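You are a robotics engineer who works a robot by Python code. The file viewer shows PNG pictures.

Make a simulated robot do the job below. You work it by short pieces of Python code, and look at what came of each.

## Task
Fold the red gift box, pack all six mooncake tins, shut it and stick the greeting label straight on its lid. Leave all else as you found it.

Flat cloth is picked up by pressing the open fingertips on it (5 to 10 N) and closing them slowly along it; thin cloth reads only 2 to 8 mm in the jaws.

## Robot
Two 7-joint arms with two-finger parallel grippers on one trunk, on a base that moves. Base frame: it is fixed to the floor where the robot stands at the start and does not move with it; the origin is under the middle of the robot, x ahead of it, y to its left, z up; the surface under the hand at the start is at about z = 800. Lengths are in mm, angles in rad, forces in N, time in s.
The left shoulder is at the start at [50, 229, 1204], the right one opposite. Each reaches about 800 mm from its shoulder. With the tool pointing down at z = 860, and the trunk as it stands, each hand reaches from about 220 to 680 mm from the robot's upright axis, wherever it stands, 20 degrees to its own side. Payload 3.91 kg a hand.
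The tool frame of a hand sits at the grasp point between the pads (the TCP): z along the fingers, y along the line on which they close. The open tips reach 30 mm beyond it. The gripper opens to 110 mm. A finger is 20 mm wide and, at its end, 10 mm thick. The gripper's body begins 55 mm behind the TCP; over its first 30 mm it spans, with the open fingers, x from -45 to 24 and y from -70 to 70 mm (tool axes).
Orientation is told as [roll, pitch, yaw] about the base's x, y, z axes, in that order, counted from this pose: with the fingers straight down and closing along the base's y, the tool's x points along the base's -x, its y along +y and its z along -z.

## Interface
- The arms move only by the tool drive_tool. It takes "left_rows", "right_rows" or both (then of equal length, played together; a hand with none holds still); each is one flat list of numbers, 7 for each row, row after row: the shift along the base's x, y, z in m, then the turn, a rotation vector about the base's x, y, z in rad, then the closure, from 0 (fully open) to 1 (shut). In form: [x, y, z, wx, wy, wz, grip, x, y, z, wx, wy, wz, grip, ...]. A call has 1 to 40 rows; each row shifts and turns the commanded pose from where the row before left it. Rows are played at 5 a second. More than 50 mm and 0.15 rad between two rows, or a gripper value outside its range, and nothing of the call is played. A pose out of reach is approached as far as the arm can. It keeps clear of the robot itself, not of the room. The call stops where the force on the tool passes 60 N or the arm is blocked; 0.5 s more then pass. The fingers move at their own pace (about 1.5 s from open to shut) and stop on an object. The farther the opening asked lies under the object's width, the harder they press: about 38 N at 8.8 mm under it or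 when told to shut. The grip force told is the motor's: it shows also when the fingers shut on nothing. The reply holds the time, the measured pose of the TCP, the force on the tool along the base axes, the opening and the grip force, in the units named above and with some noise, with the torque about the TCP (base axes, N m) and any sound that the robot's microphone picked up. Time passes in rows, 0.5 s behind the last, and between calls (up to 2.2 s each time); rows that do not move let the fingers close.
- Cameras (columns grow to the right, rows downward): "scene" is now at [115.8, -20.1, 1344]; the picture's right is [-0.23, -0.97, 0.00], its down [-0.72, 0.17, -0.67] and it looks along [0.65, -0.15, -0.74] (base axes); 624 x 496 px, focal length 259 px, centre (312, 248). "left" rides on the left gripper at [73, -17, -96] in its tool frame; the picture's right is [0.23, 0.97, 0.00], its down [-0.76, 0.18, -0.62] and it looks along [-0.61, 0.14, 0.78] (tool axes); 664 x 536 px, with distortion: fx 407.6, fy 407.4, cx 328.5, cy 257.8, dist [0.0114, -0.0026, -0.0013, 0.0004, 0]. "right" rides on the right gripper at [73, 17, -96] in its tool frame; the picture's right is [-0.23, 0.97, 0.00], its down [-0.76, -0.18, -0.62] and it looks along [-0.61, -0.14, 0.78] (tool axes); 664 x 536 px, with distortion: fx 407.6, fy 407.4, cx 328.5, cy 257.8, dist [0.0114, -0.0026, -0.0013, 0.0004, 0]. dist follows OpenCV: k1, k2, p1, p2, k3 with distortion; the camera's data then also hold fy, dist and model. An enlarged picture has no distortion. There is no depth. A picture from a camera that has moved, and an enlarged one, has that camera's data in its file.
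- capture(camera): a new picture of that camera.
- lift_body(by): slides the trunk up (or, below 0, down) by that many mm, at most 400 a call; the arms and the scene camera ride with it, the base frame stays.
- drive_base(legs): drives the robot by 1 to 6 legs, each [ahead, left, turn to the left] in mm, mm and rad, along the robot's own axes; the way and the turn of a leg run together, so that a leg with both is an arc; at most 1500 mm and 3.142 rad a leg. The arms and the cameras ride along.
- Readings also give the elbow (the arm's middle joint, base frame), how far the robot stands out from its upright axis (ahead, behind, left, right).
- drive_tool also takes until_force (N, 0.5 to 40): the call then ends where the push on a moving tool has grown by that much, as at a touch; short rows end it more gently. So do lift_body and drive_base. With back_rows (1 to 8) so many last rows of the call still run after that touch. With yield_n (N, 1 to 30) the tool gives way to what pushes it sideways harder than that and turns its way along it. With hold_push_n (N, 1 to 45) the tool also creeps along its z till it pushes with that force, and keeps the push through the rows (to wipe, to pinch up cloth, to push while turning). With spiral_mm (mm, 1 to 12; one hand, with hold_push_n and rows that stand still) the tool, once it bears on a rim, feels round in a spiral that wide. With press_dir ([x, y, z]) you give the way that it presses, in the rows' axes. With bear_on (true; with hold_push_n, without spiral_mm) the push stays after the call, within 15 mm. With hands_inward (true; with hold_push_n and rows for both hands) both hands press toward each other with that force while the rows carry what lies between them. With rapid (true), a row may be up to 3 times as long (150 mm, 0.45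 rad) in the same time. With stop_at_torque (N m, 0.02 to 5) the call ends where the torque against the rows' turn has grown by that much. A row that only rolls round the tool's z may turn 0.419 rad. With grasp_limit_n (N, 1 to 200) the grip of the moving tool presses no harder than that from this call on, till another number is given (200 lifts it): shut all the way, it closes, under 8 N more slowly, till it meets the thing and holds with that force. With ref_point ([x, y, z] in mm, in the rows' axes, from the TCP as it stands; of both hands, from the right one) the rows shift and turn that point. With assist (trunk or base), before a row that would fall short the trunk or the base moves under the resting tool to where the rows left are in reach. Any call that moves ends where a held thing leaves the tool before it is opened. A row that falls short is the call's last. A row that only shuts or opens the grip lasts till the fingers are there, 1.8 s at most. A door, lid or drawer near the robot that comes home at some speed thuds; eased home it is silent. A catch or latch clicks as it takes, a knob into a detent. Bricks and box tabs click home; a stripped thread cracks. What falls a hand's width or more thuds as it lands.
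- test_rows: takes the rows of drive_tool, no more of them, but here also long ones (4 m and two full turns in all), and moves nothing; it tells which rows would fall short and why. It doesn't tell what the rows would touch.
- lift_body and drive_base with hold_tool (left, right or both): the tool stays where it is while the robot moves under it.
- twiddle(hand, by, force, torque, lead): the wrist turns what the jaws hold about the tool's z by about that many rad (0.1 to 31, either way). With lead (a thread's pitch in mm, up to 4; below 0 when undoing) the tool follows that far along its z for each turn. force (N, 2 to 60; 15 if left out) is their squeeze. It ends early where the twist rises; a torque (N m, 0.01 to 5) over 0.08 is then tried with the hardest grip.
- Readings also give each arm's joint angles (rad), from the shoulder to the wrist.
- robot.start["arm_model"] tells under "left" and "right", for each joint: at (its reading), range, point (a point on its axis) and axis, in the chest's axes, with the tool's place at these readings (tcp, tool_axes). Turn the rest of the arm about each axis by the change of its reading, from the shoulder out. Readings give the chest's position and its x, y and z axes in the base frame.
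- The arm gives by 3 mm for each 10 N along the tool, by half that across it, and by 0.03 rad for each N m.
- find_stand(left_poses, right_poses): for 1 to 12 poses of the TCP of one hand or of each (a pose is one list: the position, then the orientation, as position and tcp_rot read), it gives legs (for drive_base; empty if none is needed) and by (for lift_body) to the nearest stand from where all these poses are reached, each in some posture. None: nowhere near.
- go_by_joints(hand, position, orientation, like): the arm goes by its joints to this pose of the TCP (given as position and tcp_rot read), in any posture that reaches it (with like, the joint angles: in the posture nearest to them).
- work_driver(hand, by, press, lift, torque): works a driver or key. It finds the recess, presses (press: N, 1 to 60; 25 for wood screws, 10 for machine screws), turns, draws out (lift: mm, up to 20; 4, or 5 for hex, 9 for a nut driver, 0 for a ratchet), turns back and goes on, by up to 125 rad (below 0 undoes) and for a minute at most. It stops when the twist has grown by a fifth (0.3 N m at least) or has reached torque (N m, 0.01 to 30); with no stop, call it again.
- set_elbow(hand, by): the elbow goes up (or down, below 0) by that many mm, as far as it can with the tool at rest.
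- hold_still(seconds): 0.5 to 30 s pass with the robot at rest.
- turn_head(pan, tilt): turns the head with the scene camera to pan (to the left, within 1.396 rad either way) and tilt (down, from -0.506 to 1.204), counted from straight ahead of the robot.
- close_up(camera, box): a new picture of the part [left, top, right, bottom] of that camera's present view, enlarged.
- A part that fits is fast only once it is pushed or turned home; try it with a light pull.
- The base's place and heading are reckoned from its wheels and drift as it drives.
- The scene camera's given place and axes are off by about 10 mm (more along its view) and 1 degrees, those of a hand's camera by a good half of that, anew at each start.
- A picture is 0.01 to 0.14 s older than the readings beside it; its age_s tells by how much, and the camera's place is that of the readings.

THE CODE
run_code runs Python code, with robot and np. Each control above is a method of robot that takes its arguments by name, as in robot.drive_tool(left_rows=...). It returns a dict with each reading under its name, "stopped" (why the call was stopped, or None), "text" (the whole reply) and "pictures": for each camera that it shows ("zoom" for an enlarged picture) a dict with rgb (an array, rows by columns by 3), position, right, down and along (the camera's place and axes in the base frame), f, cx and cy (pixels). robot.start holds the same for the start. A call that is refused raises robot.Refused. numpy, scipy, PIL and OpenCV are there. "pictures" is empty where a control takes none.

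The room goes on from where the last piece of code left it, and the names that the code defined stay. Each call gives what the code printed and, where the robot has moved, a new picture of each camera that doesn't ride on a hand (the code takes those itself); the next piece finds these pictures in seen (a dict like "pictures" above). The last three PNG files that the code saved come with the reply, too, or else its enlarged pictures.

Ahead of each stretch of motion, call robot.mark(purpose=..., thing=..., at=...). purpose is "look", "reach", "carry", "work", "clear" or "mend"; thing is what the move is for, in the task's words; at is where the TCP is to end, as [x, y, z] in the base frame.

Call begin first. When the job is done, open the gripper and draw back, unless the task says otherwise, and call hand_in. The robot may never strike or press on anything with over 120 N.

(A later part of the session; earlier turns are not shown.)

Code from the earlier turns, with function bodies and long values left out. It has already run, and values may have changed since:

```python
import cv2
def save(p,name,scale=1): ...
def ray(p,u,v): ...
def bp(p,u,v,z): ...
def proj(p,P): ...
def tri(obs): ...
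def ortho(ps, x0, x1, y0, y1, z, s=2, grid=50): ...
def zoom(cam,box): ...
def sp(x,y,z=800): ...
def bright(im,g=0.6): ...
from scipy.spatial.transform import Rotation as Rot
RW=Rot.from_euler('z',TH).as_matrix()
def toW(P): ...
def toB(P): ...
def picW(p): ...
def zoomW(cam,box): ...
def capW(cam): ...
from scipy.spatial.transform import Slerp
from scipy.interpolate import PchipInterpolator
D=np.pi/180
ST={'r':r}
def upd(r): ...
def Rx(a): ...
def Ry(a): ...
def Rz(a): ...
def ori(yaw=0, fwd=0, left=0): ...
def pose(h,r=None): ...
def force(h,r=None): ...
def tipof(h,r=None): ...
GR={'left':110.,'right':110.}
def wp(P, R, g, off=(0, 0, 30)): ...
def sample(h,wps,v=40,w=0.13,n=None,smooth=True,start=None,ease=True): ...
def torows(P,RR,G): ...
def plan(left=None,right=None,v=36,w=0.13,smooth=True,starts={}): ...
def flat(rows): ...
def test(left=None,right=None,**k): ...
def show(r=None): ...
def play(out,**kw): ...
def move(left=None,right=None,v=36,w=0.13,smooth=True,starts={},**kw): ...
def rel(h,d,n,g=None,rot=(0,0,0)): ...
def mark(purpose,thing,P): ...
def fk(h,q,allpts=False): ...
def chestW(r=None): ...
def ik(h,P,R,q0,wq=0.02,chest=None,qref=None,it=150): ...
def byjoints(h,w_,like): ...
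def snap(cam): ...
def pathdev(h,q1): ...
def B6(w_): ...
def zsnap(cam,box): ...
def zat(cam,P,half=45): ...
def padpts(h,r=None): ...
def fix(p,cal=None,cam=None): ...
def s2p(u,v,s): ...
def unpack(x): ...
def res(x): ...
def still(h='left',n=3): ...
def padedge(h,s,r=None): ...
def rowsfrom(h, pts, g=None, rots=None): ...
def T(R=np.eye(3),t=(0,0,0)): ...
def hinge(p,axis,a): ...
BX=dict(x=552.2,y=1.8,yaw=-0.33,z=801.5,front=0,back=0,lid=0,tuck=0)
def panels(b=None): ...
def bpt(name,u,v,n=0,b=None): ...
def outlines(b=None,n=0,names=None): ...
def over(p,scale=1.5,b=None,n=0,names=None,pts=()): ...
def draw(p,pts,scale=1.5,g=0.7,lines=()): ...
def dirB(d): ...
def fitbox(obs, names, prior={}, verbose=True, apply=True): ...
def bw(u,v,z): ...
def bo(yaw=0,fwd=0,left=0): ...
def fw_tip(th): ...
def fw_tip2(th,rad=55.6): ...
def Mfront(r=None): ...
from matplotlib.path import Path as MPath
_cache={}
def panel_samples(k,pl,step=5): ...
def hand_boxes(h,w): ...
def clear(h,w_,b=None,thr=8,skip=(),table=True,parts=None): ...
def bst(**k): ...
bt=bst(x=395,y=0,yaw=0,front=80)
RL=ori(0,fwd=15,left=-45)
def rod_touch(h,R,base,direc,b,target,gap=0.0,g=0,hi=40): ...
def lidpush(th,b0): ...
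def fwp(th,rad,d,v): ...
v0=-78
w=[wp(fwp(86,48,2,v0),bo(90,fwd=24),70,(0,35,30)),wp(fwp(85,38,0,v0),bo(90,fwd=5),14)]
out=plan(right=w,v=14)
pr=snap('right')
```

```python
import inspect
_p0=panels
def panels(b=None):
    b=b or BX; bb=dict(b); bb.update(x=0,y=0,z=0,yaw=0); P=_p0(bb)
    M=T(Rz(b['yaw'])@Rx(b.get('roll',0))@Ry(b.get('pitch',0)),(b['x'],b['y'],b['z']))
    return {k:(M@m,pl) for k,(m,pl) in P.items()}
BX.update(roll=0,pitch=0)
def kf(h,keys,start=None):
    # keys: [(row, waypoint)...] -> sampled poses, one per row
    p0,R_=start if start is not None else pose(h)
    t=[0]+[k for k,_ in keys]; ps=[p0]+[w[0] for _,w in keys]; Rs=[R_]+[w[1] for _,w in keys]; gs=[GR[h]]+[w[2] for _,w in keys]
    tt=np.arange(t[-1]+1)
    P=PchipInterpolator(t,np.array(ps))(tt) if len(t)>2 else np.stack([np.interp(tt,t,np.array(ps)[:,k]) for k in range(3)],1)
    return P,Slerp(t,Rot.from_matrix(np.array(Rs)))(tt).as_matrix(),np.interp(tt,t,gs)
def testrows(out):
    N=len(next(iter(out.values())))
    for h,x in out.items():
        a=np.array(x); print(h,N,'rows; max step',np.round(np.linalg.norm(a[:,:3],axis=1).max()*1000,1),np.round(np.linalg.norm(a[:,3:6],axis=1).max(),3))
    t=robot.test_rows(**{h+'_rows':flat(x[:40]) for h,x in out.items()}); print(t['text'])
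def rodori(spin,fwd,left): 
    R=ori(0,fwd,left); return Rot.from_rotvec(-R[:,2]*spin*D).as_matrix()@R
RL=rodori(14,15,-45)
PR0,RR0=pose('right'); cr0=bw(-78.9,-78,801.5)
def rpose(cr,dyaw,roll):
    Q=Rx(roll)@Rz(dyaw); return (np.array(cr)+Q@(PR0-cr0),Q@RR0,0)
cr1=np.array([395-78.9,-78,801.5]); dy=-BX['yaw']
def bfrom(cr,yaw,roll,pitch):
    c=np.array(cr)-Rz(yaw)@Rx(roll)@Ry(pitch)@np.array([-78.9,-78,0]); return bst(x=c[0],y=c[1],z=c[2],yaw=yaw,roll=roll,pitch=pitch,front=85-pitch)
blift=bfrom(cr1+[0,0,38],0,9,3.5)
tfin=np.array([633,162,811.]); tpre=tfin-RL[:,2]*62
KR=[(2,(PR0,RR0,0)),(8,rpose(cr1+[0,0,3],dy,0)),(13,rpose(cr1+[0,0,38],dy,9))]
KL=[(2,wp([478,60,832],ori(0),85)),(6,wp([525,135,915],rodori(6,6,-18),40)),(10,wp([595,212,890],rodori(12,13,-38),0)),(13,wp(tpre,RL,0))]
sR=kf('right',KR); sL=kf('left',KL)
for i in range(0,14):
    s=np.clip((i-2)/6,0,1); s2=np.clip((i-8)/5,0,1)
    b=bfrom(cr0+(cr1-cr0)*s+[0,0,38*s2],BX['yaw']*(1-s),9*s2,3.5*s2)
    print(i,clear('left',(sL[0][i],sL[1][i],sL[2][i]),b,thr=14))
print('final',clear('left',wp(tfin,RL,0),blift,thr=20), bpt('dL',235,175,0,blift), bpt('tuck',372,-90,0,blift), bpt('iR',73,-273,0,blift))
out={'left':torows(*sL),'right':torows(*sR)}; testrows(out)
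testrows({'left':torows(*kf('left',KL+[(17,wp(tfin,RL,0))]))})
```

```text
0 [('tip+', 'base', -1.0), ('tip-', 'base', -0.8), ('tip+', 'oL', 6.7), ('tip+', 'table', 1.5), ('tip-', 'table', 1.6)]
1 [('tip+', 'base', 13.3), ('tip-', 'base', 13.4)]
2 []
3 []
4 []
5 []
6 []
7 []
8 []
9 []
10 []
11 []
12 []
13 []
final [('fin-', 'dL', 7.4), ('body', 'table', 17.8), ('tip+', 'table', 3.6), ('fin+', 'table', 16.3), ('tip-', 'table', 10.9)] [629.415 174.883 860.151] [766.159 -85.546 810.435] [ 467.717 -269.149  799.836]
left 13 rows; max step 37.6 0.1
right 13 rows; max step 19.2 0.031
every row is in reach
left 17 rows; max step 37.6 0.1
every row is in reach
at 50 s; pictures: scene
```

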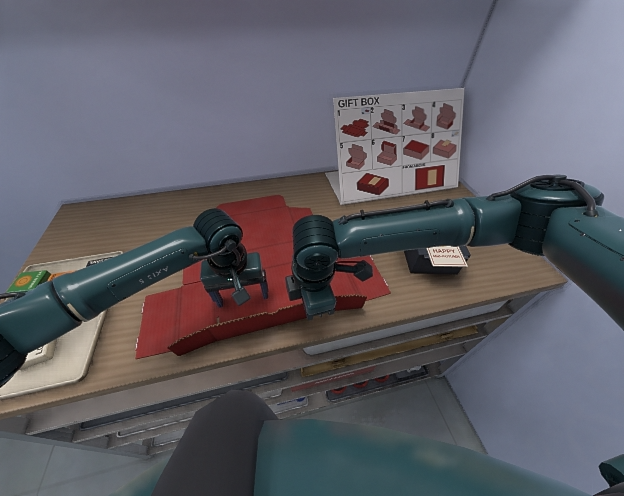

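```python
def cmd(h):
    P,R=pose(h); r=ST['r']; F=np.array(r.get(h+'_mean force',r[h+'_wrist_force']))@RW
    if np.linalg.norm(F)<2: return P,R
    return P-F*np.array([0.45,0.35,0.3]),R
Pl,Rl=cmd('left'); Rl=Ry(1.0)@Rl
sL=kf('left',KL,start=(Pl,Rl))
out={'left':torows(*sL),'right':torows(*sR)}
mark('carry','red gift box: draw near and tilt to reach under the lid',KR[-1][1][0])
r=play(out)
BX.update(blift)
pl=snap('left'); zs=zsnap('scene',[100,190,400,410]); pr=snap('right')
save(np.hstack([over(pl,1.4),over(pr,1.4)]),'a.png'); save(over(zs,2.2),'b.png'); print(tpre)
```

```text
t 53.3 stopped: None trunk [-424.0, 79.0] []
  left tip [613.1 205.1 849. ] rpy [-46.6  -0.6  19.9] F [ 0.3 -1.2 -0.7] M [-0.03  0.01  0.01] w 0.2 gf 29.0
  right tip [314.6 -82.5 875.9] rpy [-5.  -8.9 90.1] F [ 0.1 -0.3 -0.3] M [-0.15 -0.03  0.02] w 2.4 gf 37.9
[616.953 204.347 853.347]
at 53 s; pictures: scene, a.png, b.png
```

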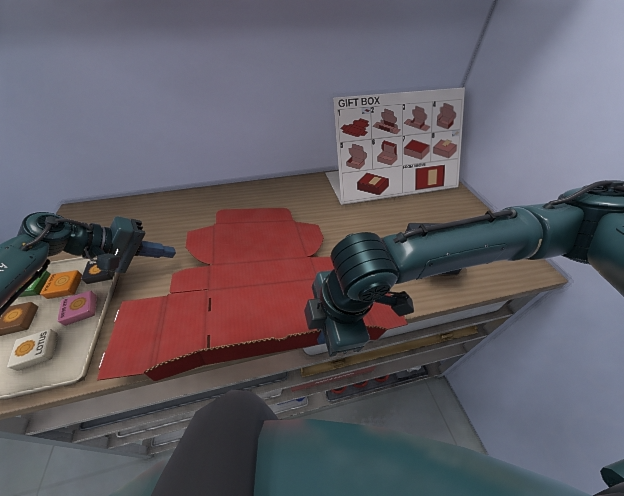

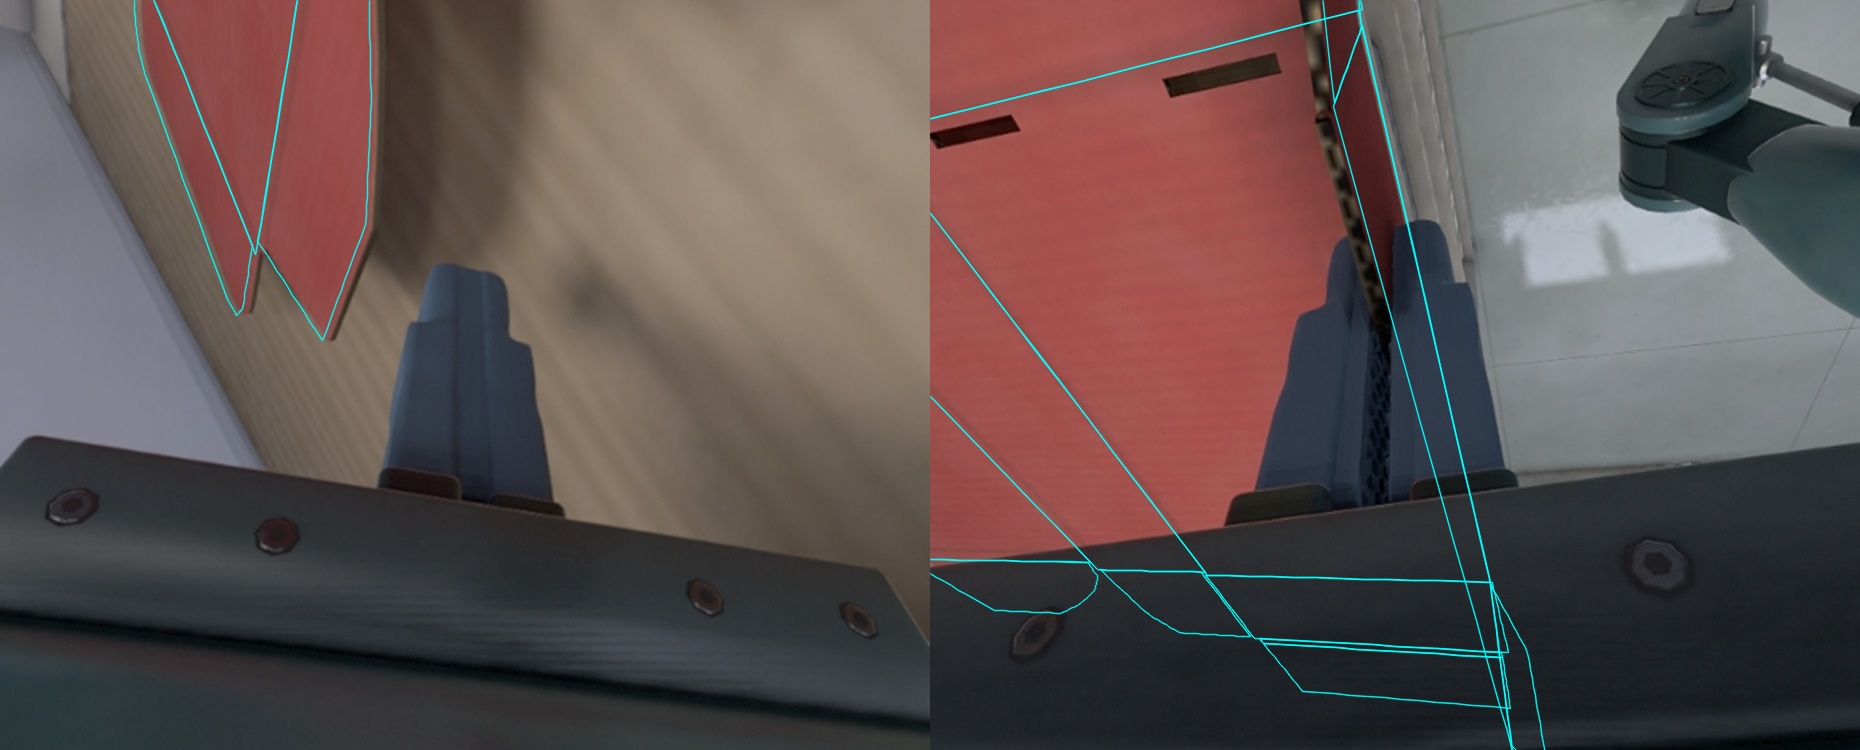

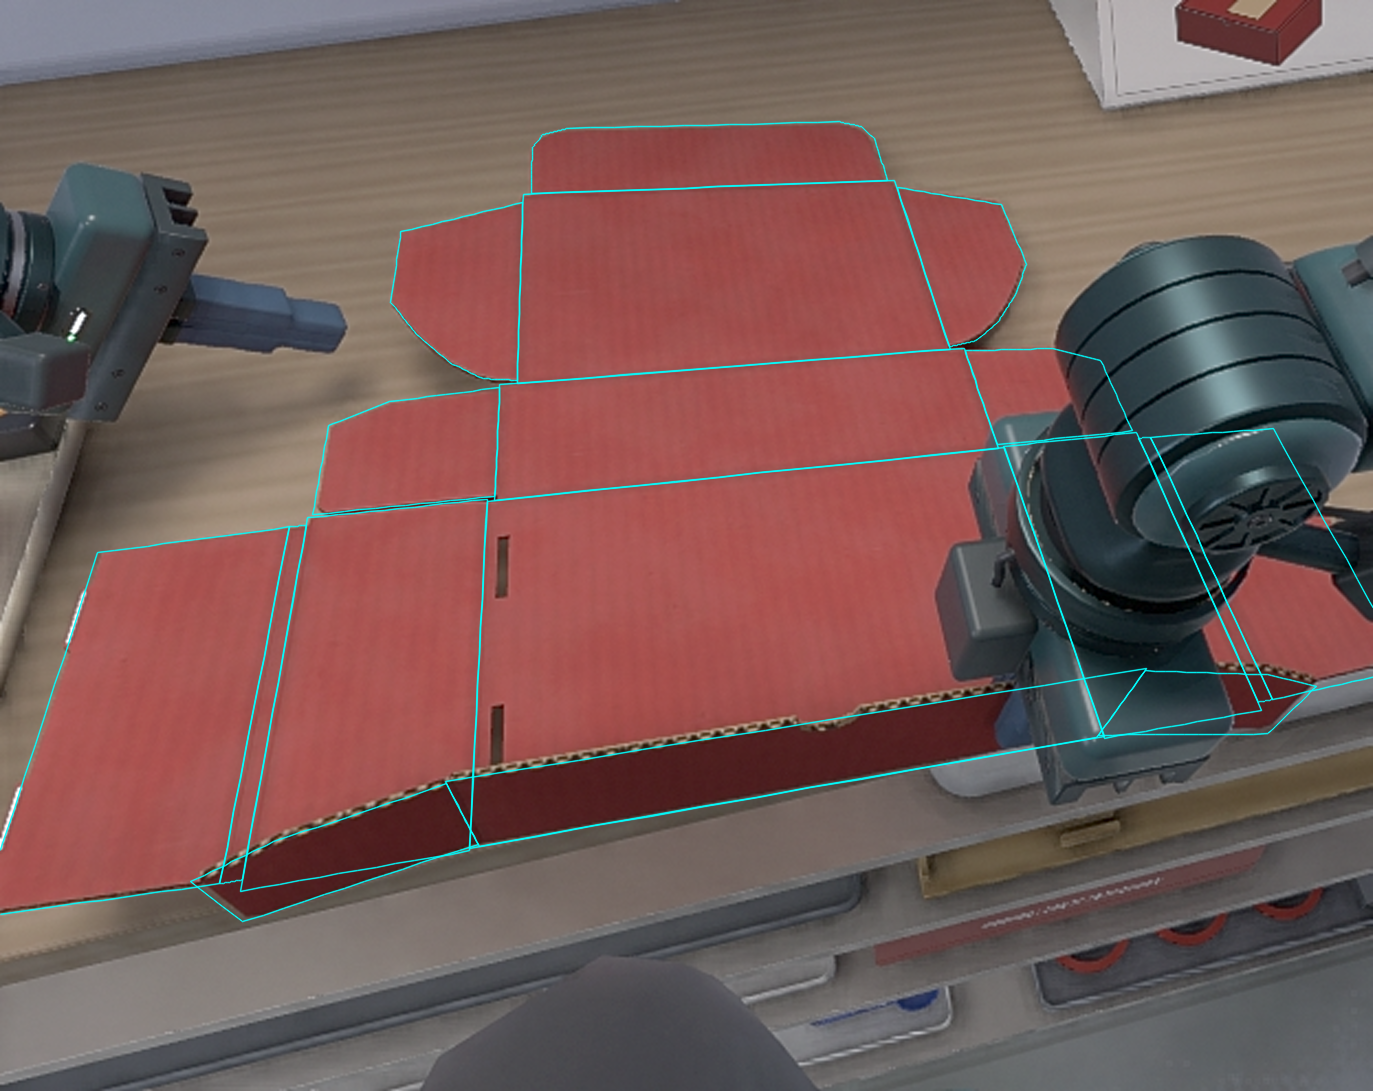

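```python
for roll,sp_ in ((55,14),(60,14),(60,8),(62,20)):
    R_=rodori(sp_,15,-roll)
    for zt in (826,830,834):
        w_=wp([631,160,zt],R_,0); print(roll,sp_,zt,[c for c in clear('left',w_,thr=12)])
    w_=wp([631,160,832],R_,0)
    testrows({'left':torows(*kf('left',[(3,wp(np.array([631,160,832])-R_[:,2]*35,R_,0)),(6,w_)]))})
```

```text
55 14 826 [('tip-', 'dL', 10.6), ('fin-', 'dL', 1.4)]
55 14 830 [('tip-', 'dL', 6.6), ('fin-', 'dL', -1.8)]
55 14 834 [('tip+', 'dL', 11.7), ('fin+', 'dL', 10.4), ('tip-', 'dL', 2.6), ('fin-', 'dL', -4.6)]
left 6 rows; max step 14.5 0.06
left hand would fall short: row 6 (row 6: joint 7 at its end (1 is at the shoulder); short by 7.0 mm and 0.0 rad; another posture of the arm reaches the last pose; with assist the robot looks for a place from which the rows are in reach)
60 14 826 [('tip-', 'dL', 11.8), ('fin-', 'dL', 4.0), ('body', 'table', 4.0)]
60 14 830 [('tip-', 'dL', 7.9), ('fin-', 'dL', 0.5), ('body', 'table', 8.0)]
60 14 834 [('tip-', 'dL', 4.1), ('fin-', 'dL', -2.4)]
left 6 rows; max step 14.3 0.089
left hand would fall short: row 3, 5, 6 (row 3: joint 7 at its end (1 is at the shoulder); short by 5.0 mm and 0.07 rad; another posture of the arm reaches the last pose; with assist the robot looks for a place from which the rows are in reach)
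60 8 826 [('fin-', 'dL', 4.7), ('body', 'table', 5.6)]
60 8 830 [('tip-', 'dL', 8.6), ('fin-', 'dL', 1.3), ('body', 'table', 9.6)]
60 8 834 [('tip-', 'dL', 4.7), ('fin-', 'dL', -2.0)]
left 6 rows; max step 14.3 0.086
left hand would fall short: row 3, 5 (row 3: joint 7 at its end (1 is at the shoulder); short by 6.0 mm and 0.087 rad; another posture of the arm reaches the last pose; with assist the robot looks for a place from which the rows are in reach)
62 20 826 [('tip-', 'dL', 11.7), ('fin-', 'dL', 4.3), ('body', 'table', -1.0)]
62 20 830 [('tip-', 'dL', 7.8), ('fin-', 'dL', 1.0), ('body', 'table', 3.0)]
62 20 834 [('tip-', 'dL', 4.0), ('fin-', 'dL', -2.4), ('body', 'table', 7.0)]
left 6 rows; max step 14.3 0.116
left hand would fall short: row 5 (row 5: joint 7 at its end (1 is at the shoulder); short by 13.0 mm and 0.0 rad; another posture of the arm reaches the last pose; with assist the robot looks for a place from which the rows are in reach)
at 53 s; pictures: scene
```

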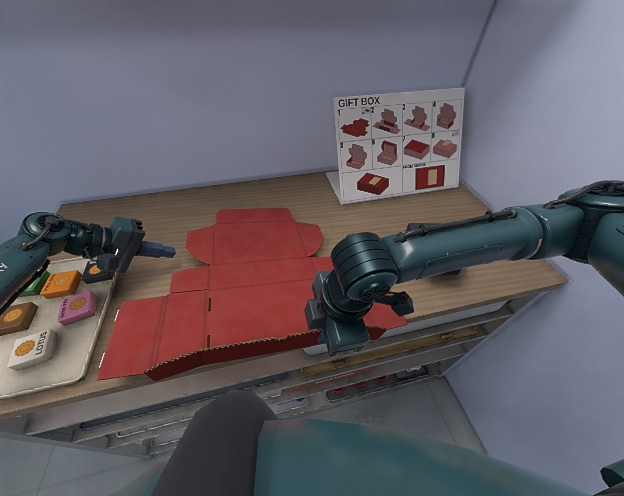

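```python
print(ST['r']['left_joint angles'])
for roll,sp_,zt in ((58,35,828),(58,60,828),(58,90,822)):
    R_=rodori(sp_,15,-roll); w_=wp([631,158,zt],R_,0); print(roll,sp_,zt,[c for c in clear('left',w_,thr=14)])
    n=int(np.ceil((sp_-14)/8))+1
    testrows({'left':torows(*kf('left',[(n,wp(np.array([631,158,zt])-R_[:,2]*45+[0,0,5],R_,0)),(n+3,w_)]))})
    print(ik('left',w_[0],w_[1],ST['r']['left_joint angles']))
    RL=R_
    for th in (30,60,90,120,143):
        b=dict(bt); b['back']=th; M=panels(b)['dL'][0]
        P=rod_touch('left',RL,(M@np.array([79+165,152,0,1]))[:3],-M[:3,2],b,['dL','lid']); x=wp(P,RL,0)
        print('   ',th,np.round(P),[c for c in clear('left',x,b,thr=15) if c[0][:3] not in('tip','fin')],np.round(ik('left',x[0],x[1],ST['r']['left_joint angles'])[0],2))
```

```text
[0.871, 0.602, -0.84, 0.96, -1.41, 1.108, -2.85]
58 35 828 [('fin+', 'dL', 12.2), ('tip-', 'dL', 6.8), ('fin-', 'dL', -0.8), ('body', 'table', 8.4)]
left 7 rows; max step 21.7 0.122
every row is in reach
(array([ 0.89 ,  0.394, -0.759,  0.599, -1.226,  1.143, -2.746]), np.float64(0.011735843857500634), np.float64(1.86049057305041e-05), array([ 287.06 ,  336.004, 1030.364]))
    30 [636. 152. 851.] [] [ 0.9   0.42 -0.77  0.68 -1.24  1.13 -2.66]
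    60 [581. 152. 931.] [] [ 0.79  0.7  -0.76  1.31 -1.28  1.05 -2.27]
    90 [499. 152. 967.] [] [ 0.65  0.95 -0.73  1.75 -1.27  0.93 -2.07]
    120 [408. 152. 954.] [] [ 0.39  1.2  -0.69  2.08 -1.24  0.71 -2.06]
    143 [349. 152. 910.] [] [ 0.14  1.3  -0.69  2.18 -1.19  0.51 -2.23]
58 60 828 [('tip+', 'dL', 12.0), ('fin+', 'dL', 9.0), ('tip-', 'dL', 5.8), ('fin-', 'dL', 0.7)]
left 10 rows; max step 21.1 0.128
every row is in reach
(array([ 0.894,  0.397, -0.775,  0.6  , -1.211,  1.138, -2.311]), np.float64(0.0005967203957661769), np.float64(1.478426400339074e-06), array([ 287.277,  336.723, 1031.108]))
    30 [633. 152. 857.] [] [ 0.89  0.45 -0.79  0.74 -1.23  1.12 -2.19]
    60 [584. 152. 928.] [] [ 0.81  0.7  -0.79  1.28 -1.26  1.04 -1.85]
    90 [502. 152. 967.] [] [ 0.67  0.96 -0.76  1.74 -1.25  0.92 -1.64]
    120 [406. 152. 953.] [] [ 0.41  1.21 -0.72  2.08 -1.22  0.69 -1.63]
    143 [349. 152. 910.] [] [ 0.17  1.31 -0.73  2.18 -1.18  0.49 -1.8 ]
58 90 822 [('fin+', 'dL', 12.5), ('fin-', 'dL', 11.5), ('tip+', 'table', 12.1), ('tip-', 'table', 13.5)]
left 14 rows; max step 20.5 0.128
every row is in reach
(array([ 0.902,  0.385, -0.794,  0.561, -1.186,  1.137, -1.818]), np.float64(0.011252752142282295), np.float64(4.2953282904958805e-05), array([ 289.606,  332.997, 1032.05 ]))
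    30 [635. 152. 852.] [] [ 0.91  0.43 -0.81  0.69 -1.21  1.12 -1.7 ]
    60 [588. 152. 926.] [] [ 0.83  0.7  -0.83  1.26 -1.23  1.03 -1.35]
    90 [500. 152. 967.] [] [ 0.7   0.98 -0.8   1.74 -1.23  0.89 -1.12]
    120 [408. 152. 954.] [] [ 0.46  1.23 -0.78  2.08 -1.2   0.67 -1.12]
    143 [350. 152. 911.] [] [ 0.22  1.33 -0.79  2.18 -1.16  0.48 -1.29]
at 53 s; pictures: scene
```

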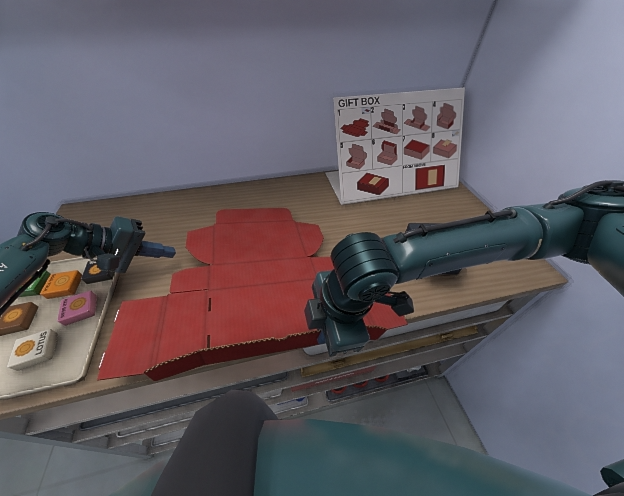

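```python
RL=rodori(85,19,-58); tfin=np.array([644,150,821.])
KL=[(6,wp([622,205,858],rodori(55,17,-53),0)),(10,wp(tfin-RL[:,2]*42,RL,0)),(13,wp(tfin,RL,0))]
sL=kf('left',KL)
for i in range(14): print(i,clear('left',(sL[0][i],sL[1][i],0),thr=9))
out={'left':torows(*sL)}; testrows(out)
t=robot.test_rows(left_rows=flat(out['left']))
if 'every row' in t['text']:
    mark('reach','red gift box: under the lid',KL[-1][1][0]); r=play(out)
    pl=snap('left'); zs=zsnap('scene',[100,190,400,410]); save(over(pl,1.4),'a.png'); save(over(zs,2.2),'b.png')
```

```text
0 []
1 []
2 []
3 []
4 []
5 []
6 []
7 []
8 []
9 []
10 [('tip-', 'dL', 7.8)]
11 [('tip-', 'dL', 8.2)]
12 [('tip-', 'dL', 8.1), ('fin-', 'dL', 7.3)]
13 [('fin+', 'dL', 8.7), ('fin-', 'dL', 6.3)]
left 13 rows; max step 16.4 0.139
every row is in reach
t 56.4 stopped: None trunk [-424.0, 79.0] []
  left tip [643.9 149.5 820.7] rpy [-26.4  56.1  81.6] F [ 0.2 -0.3  0.9] M [0.01 0.01 0.02] w 0.2 gf 28.6
  right tip [314.6 -82.4 875.8] rpy [-5.  -8.8 90.1] F [-0.1  0.2  0.3] M [-0.18 -0.03 -0.06] w 2.4 gf 38.4
at 56 s; pictures: scene, a.png, b.png
```

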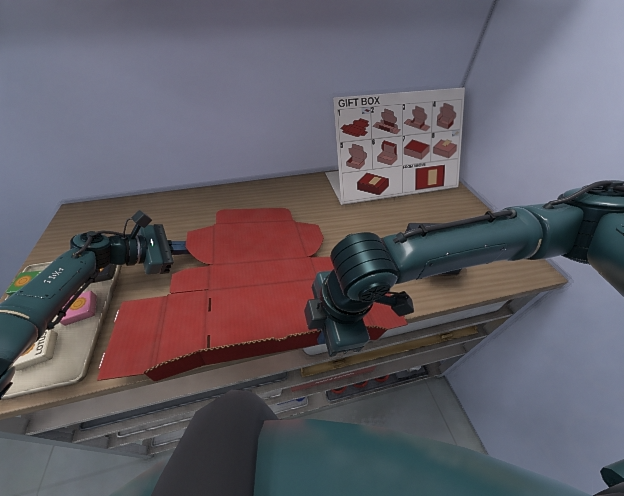

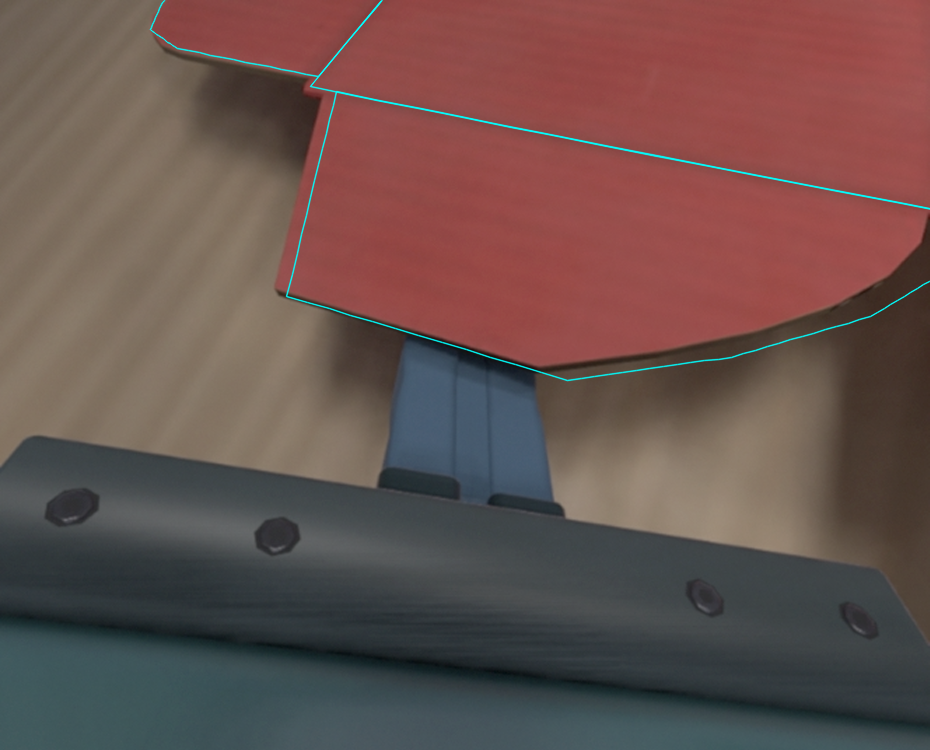

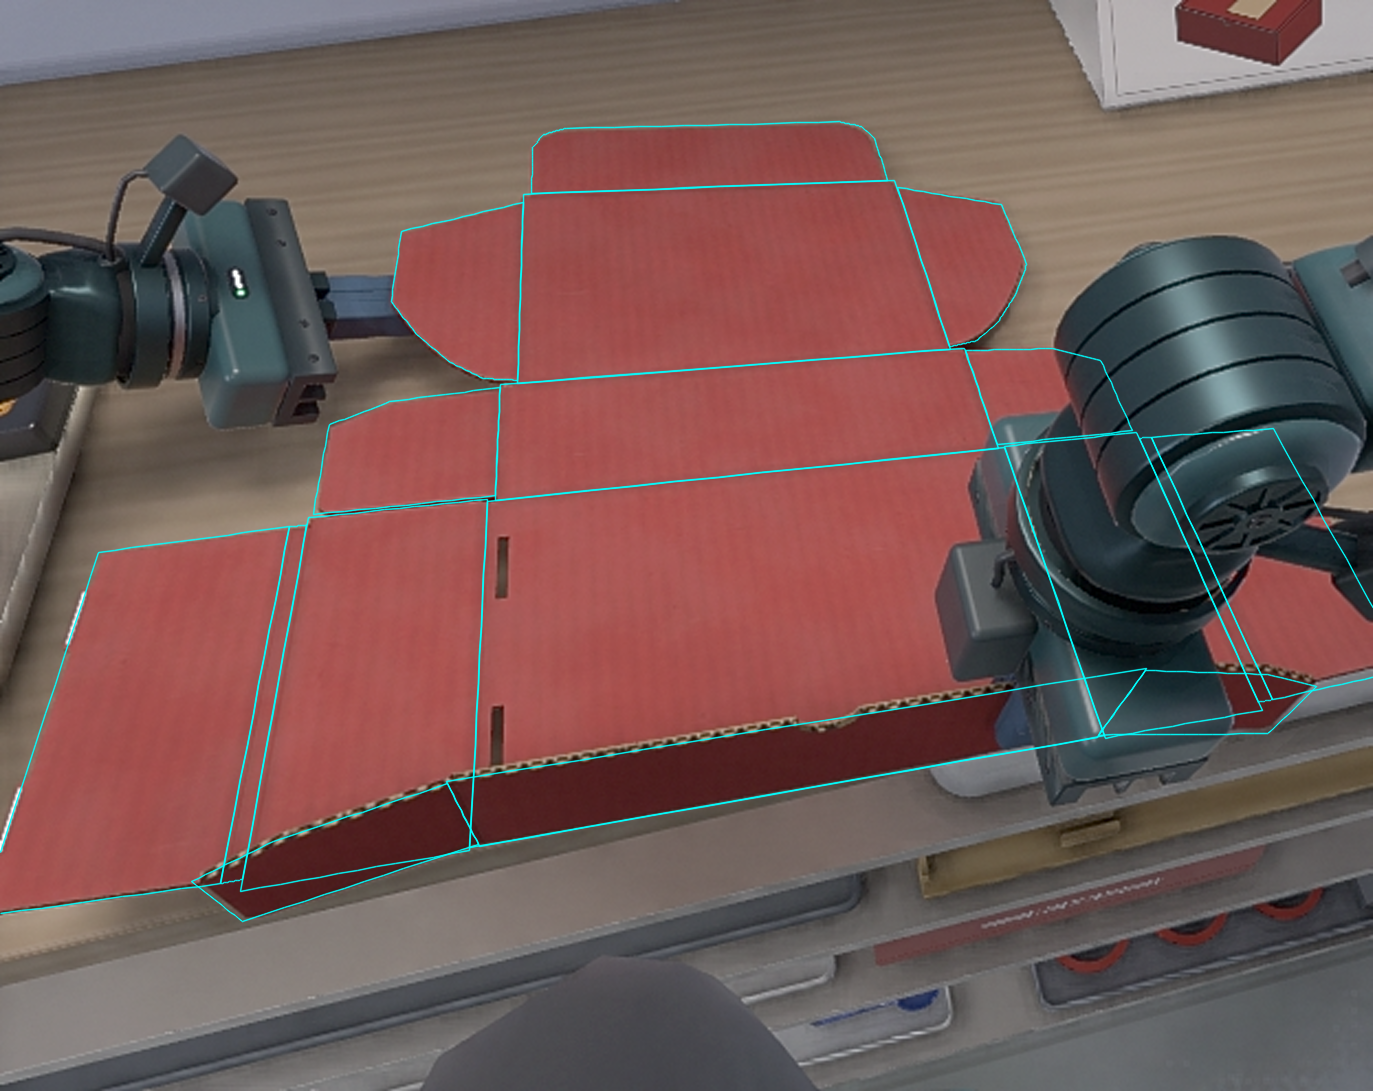

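```python
cr2=np.array([389-78.9,-78,798.7])
Pd,Rd,_=rpose(cr2,dy,0)
mark('carry','red gift box: set its front down',Pd)
r=play({'right':torows(*kf('right',[(5,(Pd,Rd,0))]))})
up=Pd-Rd[:,2]*52
KR=[(2,(Pd,Rd,22)),(5,(up,Rd,34)),(11,wp([368,-120,892],ori(38),95)),(16,wp([389,-135,835],ori(0),110))]
sR=kf('right',KR); bp_=bfrom(cr2,0,0,-8.5); bp_['front']=80
for i in range(3,17): print(i,clear('right',(sR[0][i],sR[1][i],sR[2][i]),bp_,thr=7))
out={'right':torows(*sR)}; testrows(out)
mark('reach','red gift box: floor, to hold it down',KR[-1][1][0]); r=play(out)
BX.update(bp_)
pl=snap('left'); zs=zsnap('scene',[100,190,400,410]); pr=snap('right')
save(np.hstack([over(pl,1.4),over(pr,1.4)]),'a.png'); save(over(zs,2.2),'b.png')
```

```text
t 58.0 stopped: None trunk [-424.0, 79.0] []
  left tip [644.  149.6 820.7] rpy [-26.2  56.1  81.6] F [-1.1  1.6 -0.3] M [-0.04 -0.01 -0.03] w 0.2 gf 28.4
  right tip [304.8 -77.8 836.9] rpy [-4.8 -0.5 90.1] F [ 0.7 -1.5  0.3] M [ 0.1  -0.09 -0.44] w 2.4 gf 38.0
3 [('tip+', 'front', -4.9), ('fin+', 'front', 3.1)]
4 [('tip+', 'front', 2.7)]
5 []
6 []
7 []
8 []
9 []
10 []
11 []
12 []
13 []
14 []
15 []
16 []
right 16 rows; max step 24.6 0.153
every row is in reach
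Traceback (most recent call last):
  File "code44", line 11, in <module>
    mark('reach','red gift box: floor, to hold it down',KR[-1][1][0]); r=play(out)
                                                                         ~~~~^^^^^
  File "code9", line 70, in play
    r=upd(robot.drive_tool(**{h+'_rows':flat(x[i:i+40]) for h,x in out.items()},**kw)); LOG.append(r)
          ~~~~~~~~~~~~~~~~^^^^^^^^^^^^^^^^^^^^^^^^^^^^^^^^^^^^^^^^^^^^^^^^^^^^^^^^^^^
Refused: row 6 steps farther than a row can; nothing moved
at 58 s; pictures: scene
```

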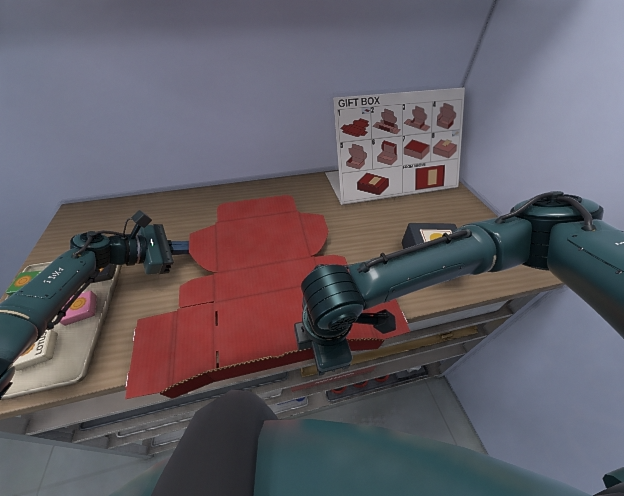

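```python
Pd,Rd=pose('right'); up=Pd-Rd[:,2]*52+[-6,0,0]
KR=[(2,(Pd+[-4,0,0],Rd,34)),(5,(up,Rd,56)),(12,wp([368,-120,892],ori(38),100)),(17,wp([389,-135,835],ori(0),110))]
sR=kf('right',KR)
for i in range(2,18): print(i,clear('right',(sR[0][i],sR[1][i],sR[2][i]),bp_,thr=7),end='; ')
out={'right':torows(*sR)}; testrows(out)
mark('reach','red gift box: floor, to hold it down',KR[-1][1][0]); r=play(out)
BX.update(bp_)
pl=snap('left'); zs=zsnap('scene',[100,190,400,410]); pr=snap('right')
save(np.hstack([over(pl,1.4),over(pr,1.4)]),'a.png'); save(over(zs,2.2),'b.png')
```

```text
2 [('tip+', 'front', 6.3), ('fin+', 'front', 4.9)]; 3 []; 4 []; 5 []; 6 []; 7 []; 8 []; 9 []; 10 []; 11 []; 12 []; 13 []; 14 []; 15 []; 16 []; 17 []; right 17 rows; max step 24.8 0.133
every row is in reach
t 61.7 stopped: None trunk [-424.0, 79.0] []
  left tip [644.2 149.5 820.7] rpy [-26.2  56.   81.7] F [ 1.   0.2 -0.5] M [0.01 0.01 0.03] w 0.2 gf 28.3
  right tip [ 390.6 -135.9  834.1] rpy [-0.2  0.2  0. ] F [-0.9 -0.2 -0.3] M [-0.04 -0.    0.  ] w 108.1 gf 0.0
at 62 s; pictures: scene, a.png, b.png
```

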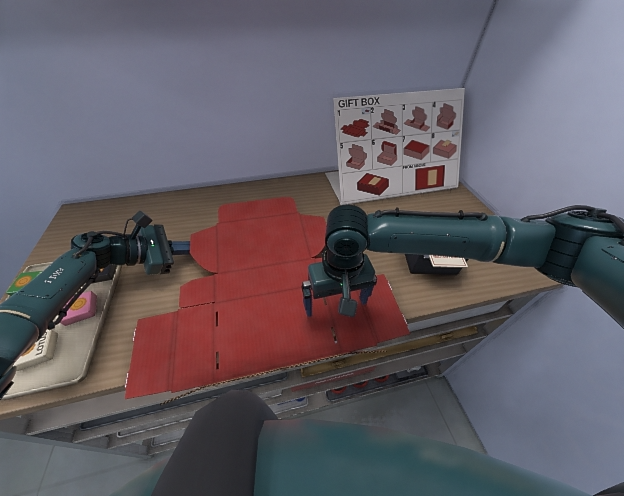

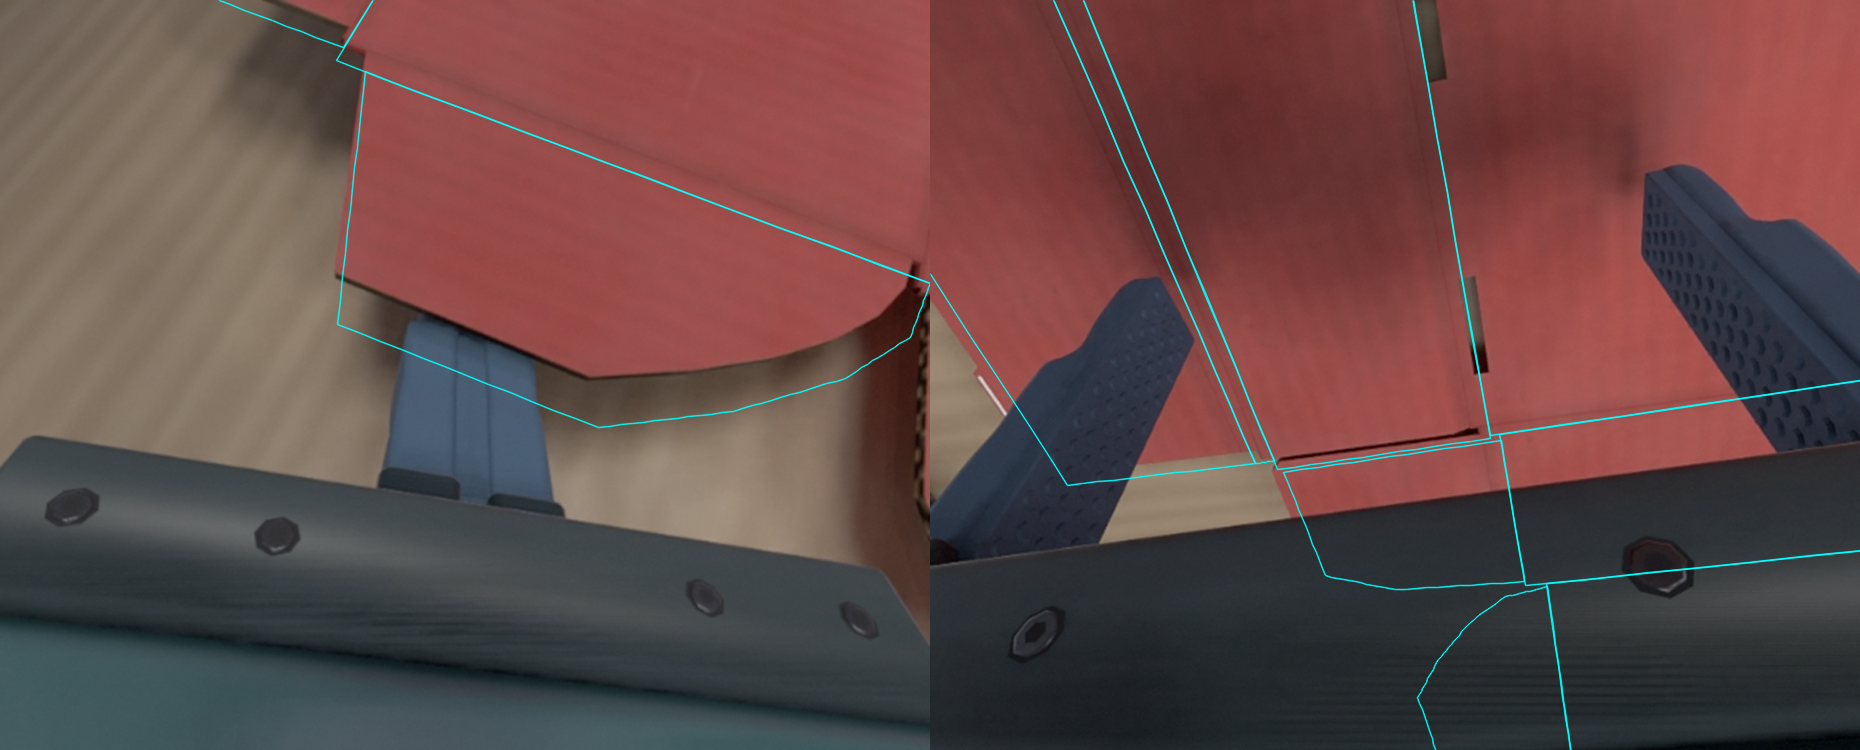

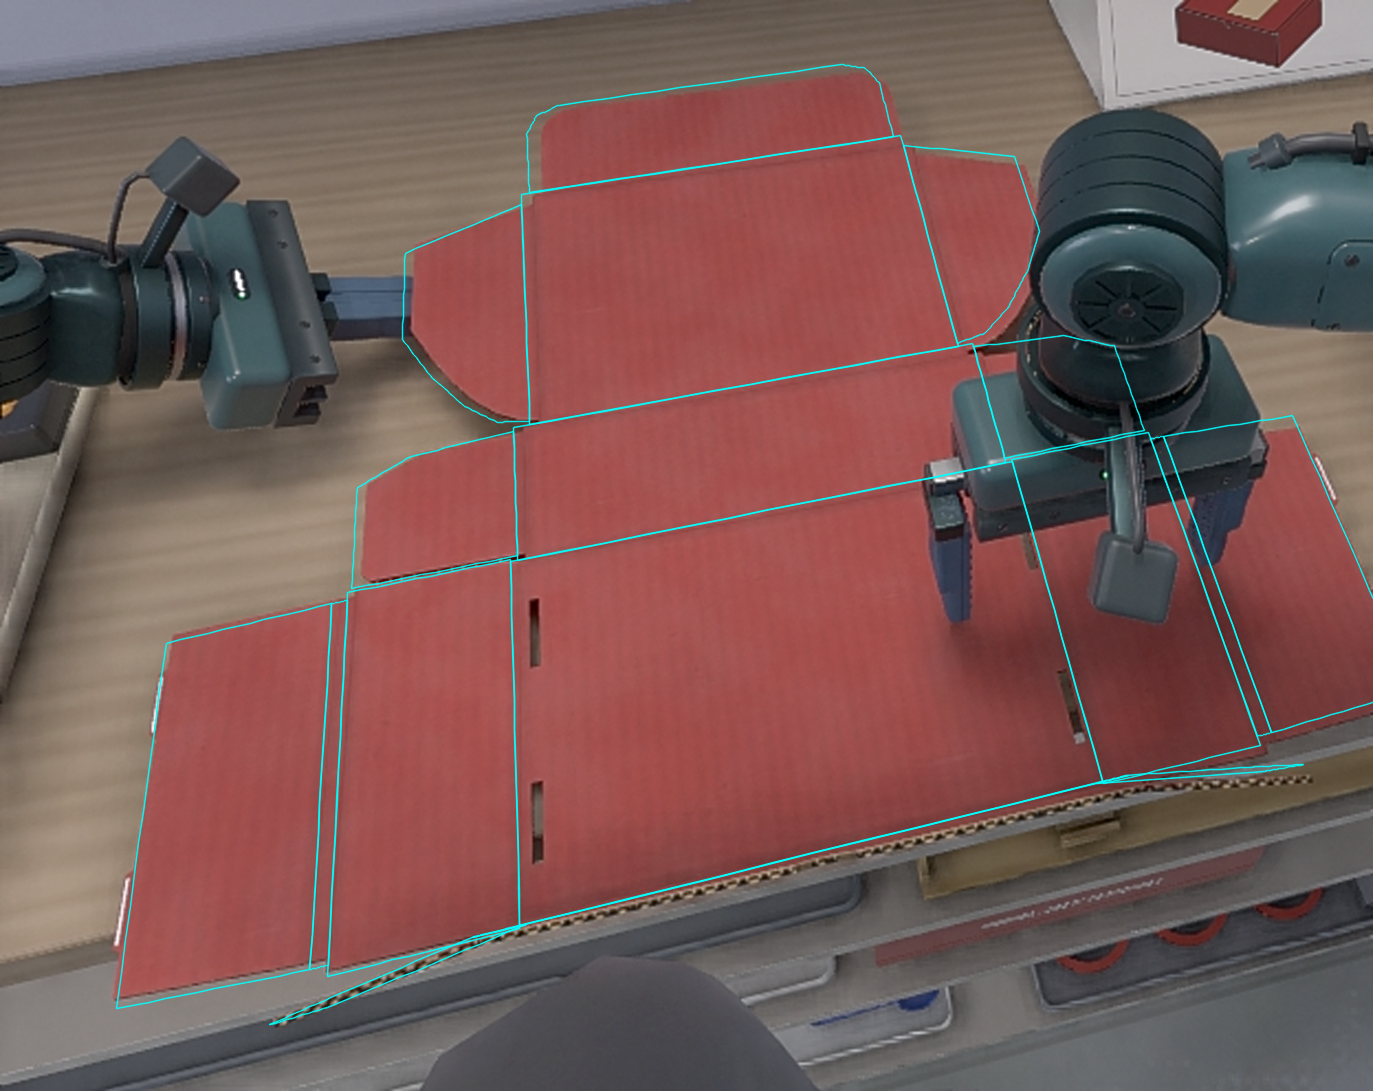

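```python
mark('work','red gift box: hold the floor down',[390,-135,832])
r=play({'right':rowsfrom('right',[[0,0,-14],[0,0,-24],[0,0,-30],[0,0,-35],[0,0,-39.5],[0,0,-39.5],[0,0,-39.5]],rots=[Rx(-0.5)]*7)})
BX.update(x=389,y=-1,z=801.5,yaw=-1,roll=0,pitch=0,front=77,back=15)
pl=snap('left'); zs=zsnap('scene',[100,190,400,410]); pr=snap('right')
save(np.hstack([over(pl,1.4),over(pr,1.4)]),'a.png'); save(over(zs,2.2),'b.png')
```

```text
t 63.2 stopped: None trunk [-424.0, 79.0] ['left_mean force: [-0.01, 0.54, -1.62]', 'right_mean force: [-2.76, -2.13, 20.32]']
  left tip [643.2 148.9 820.9] rpy [-26.4  56.1  81.4] F [ 0.6  1.1 -2.5] M [ 0.   -0.06 -0.02] w 0.2 gf 28.4
  right tip [ 390.3 -135.9  803.3] rpy [ 0.1 -0.1  0.1] F [-2.  -2.9 21.1] M [ 0.2   0.04 -0.07] w 107.9 gf 0.1
at 63 s; pictures: scene, a.png, b.png
```

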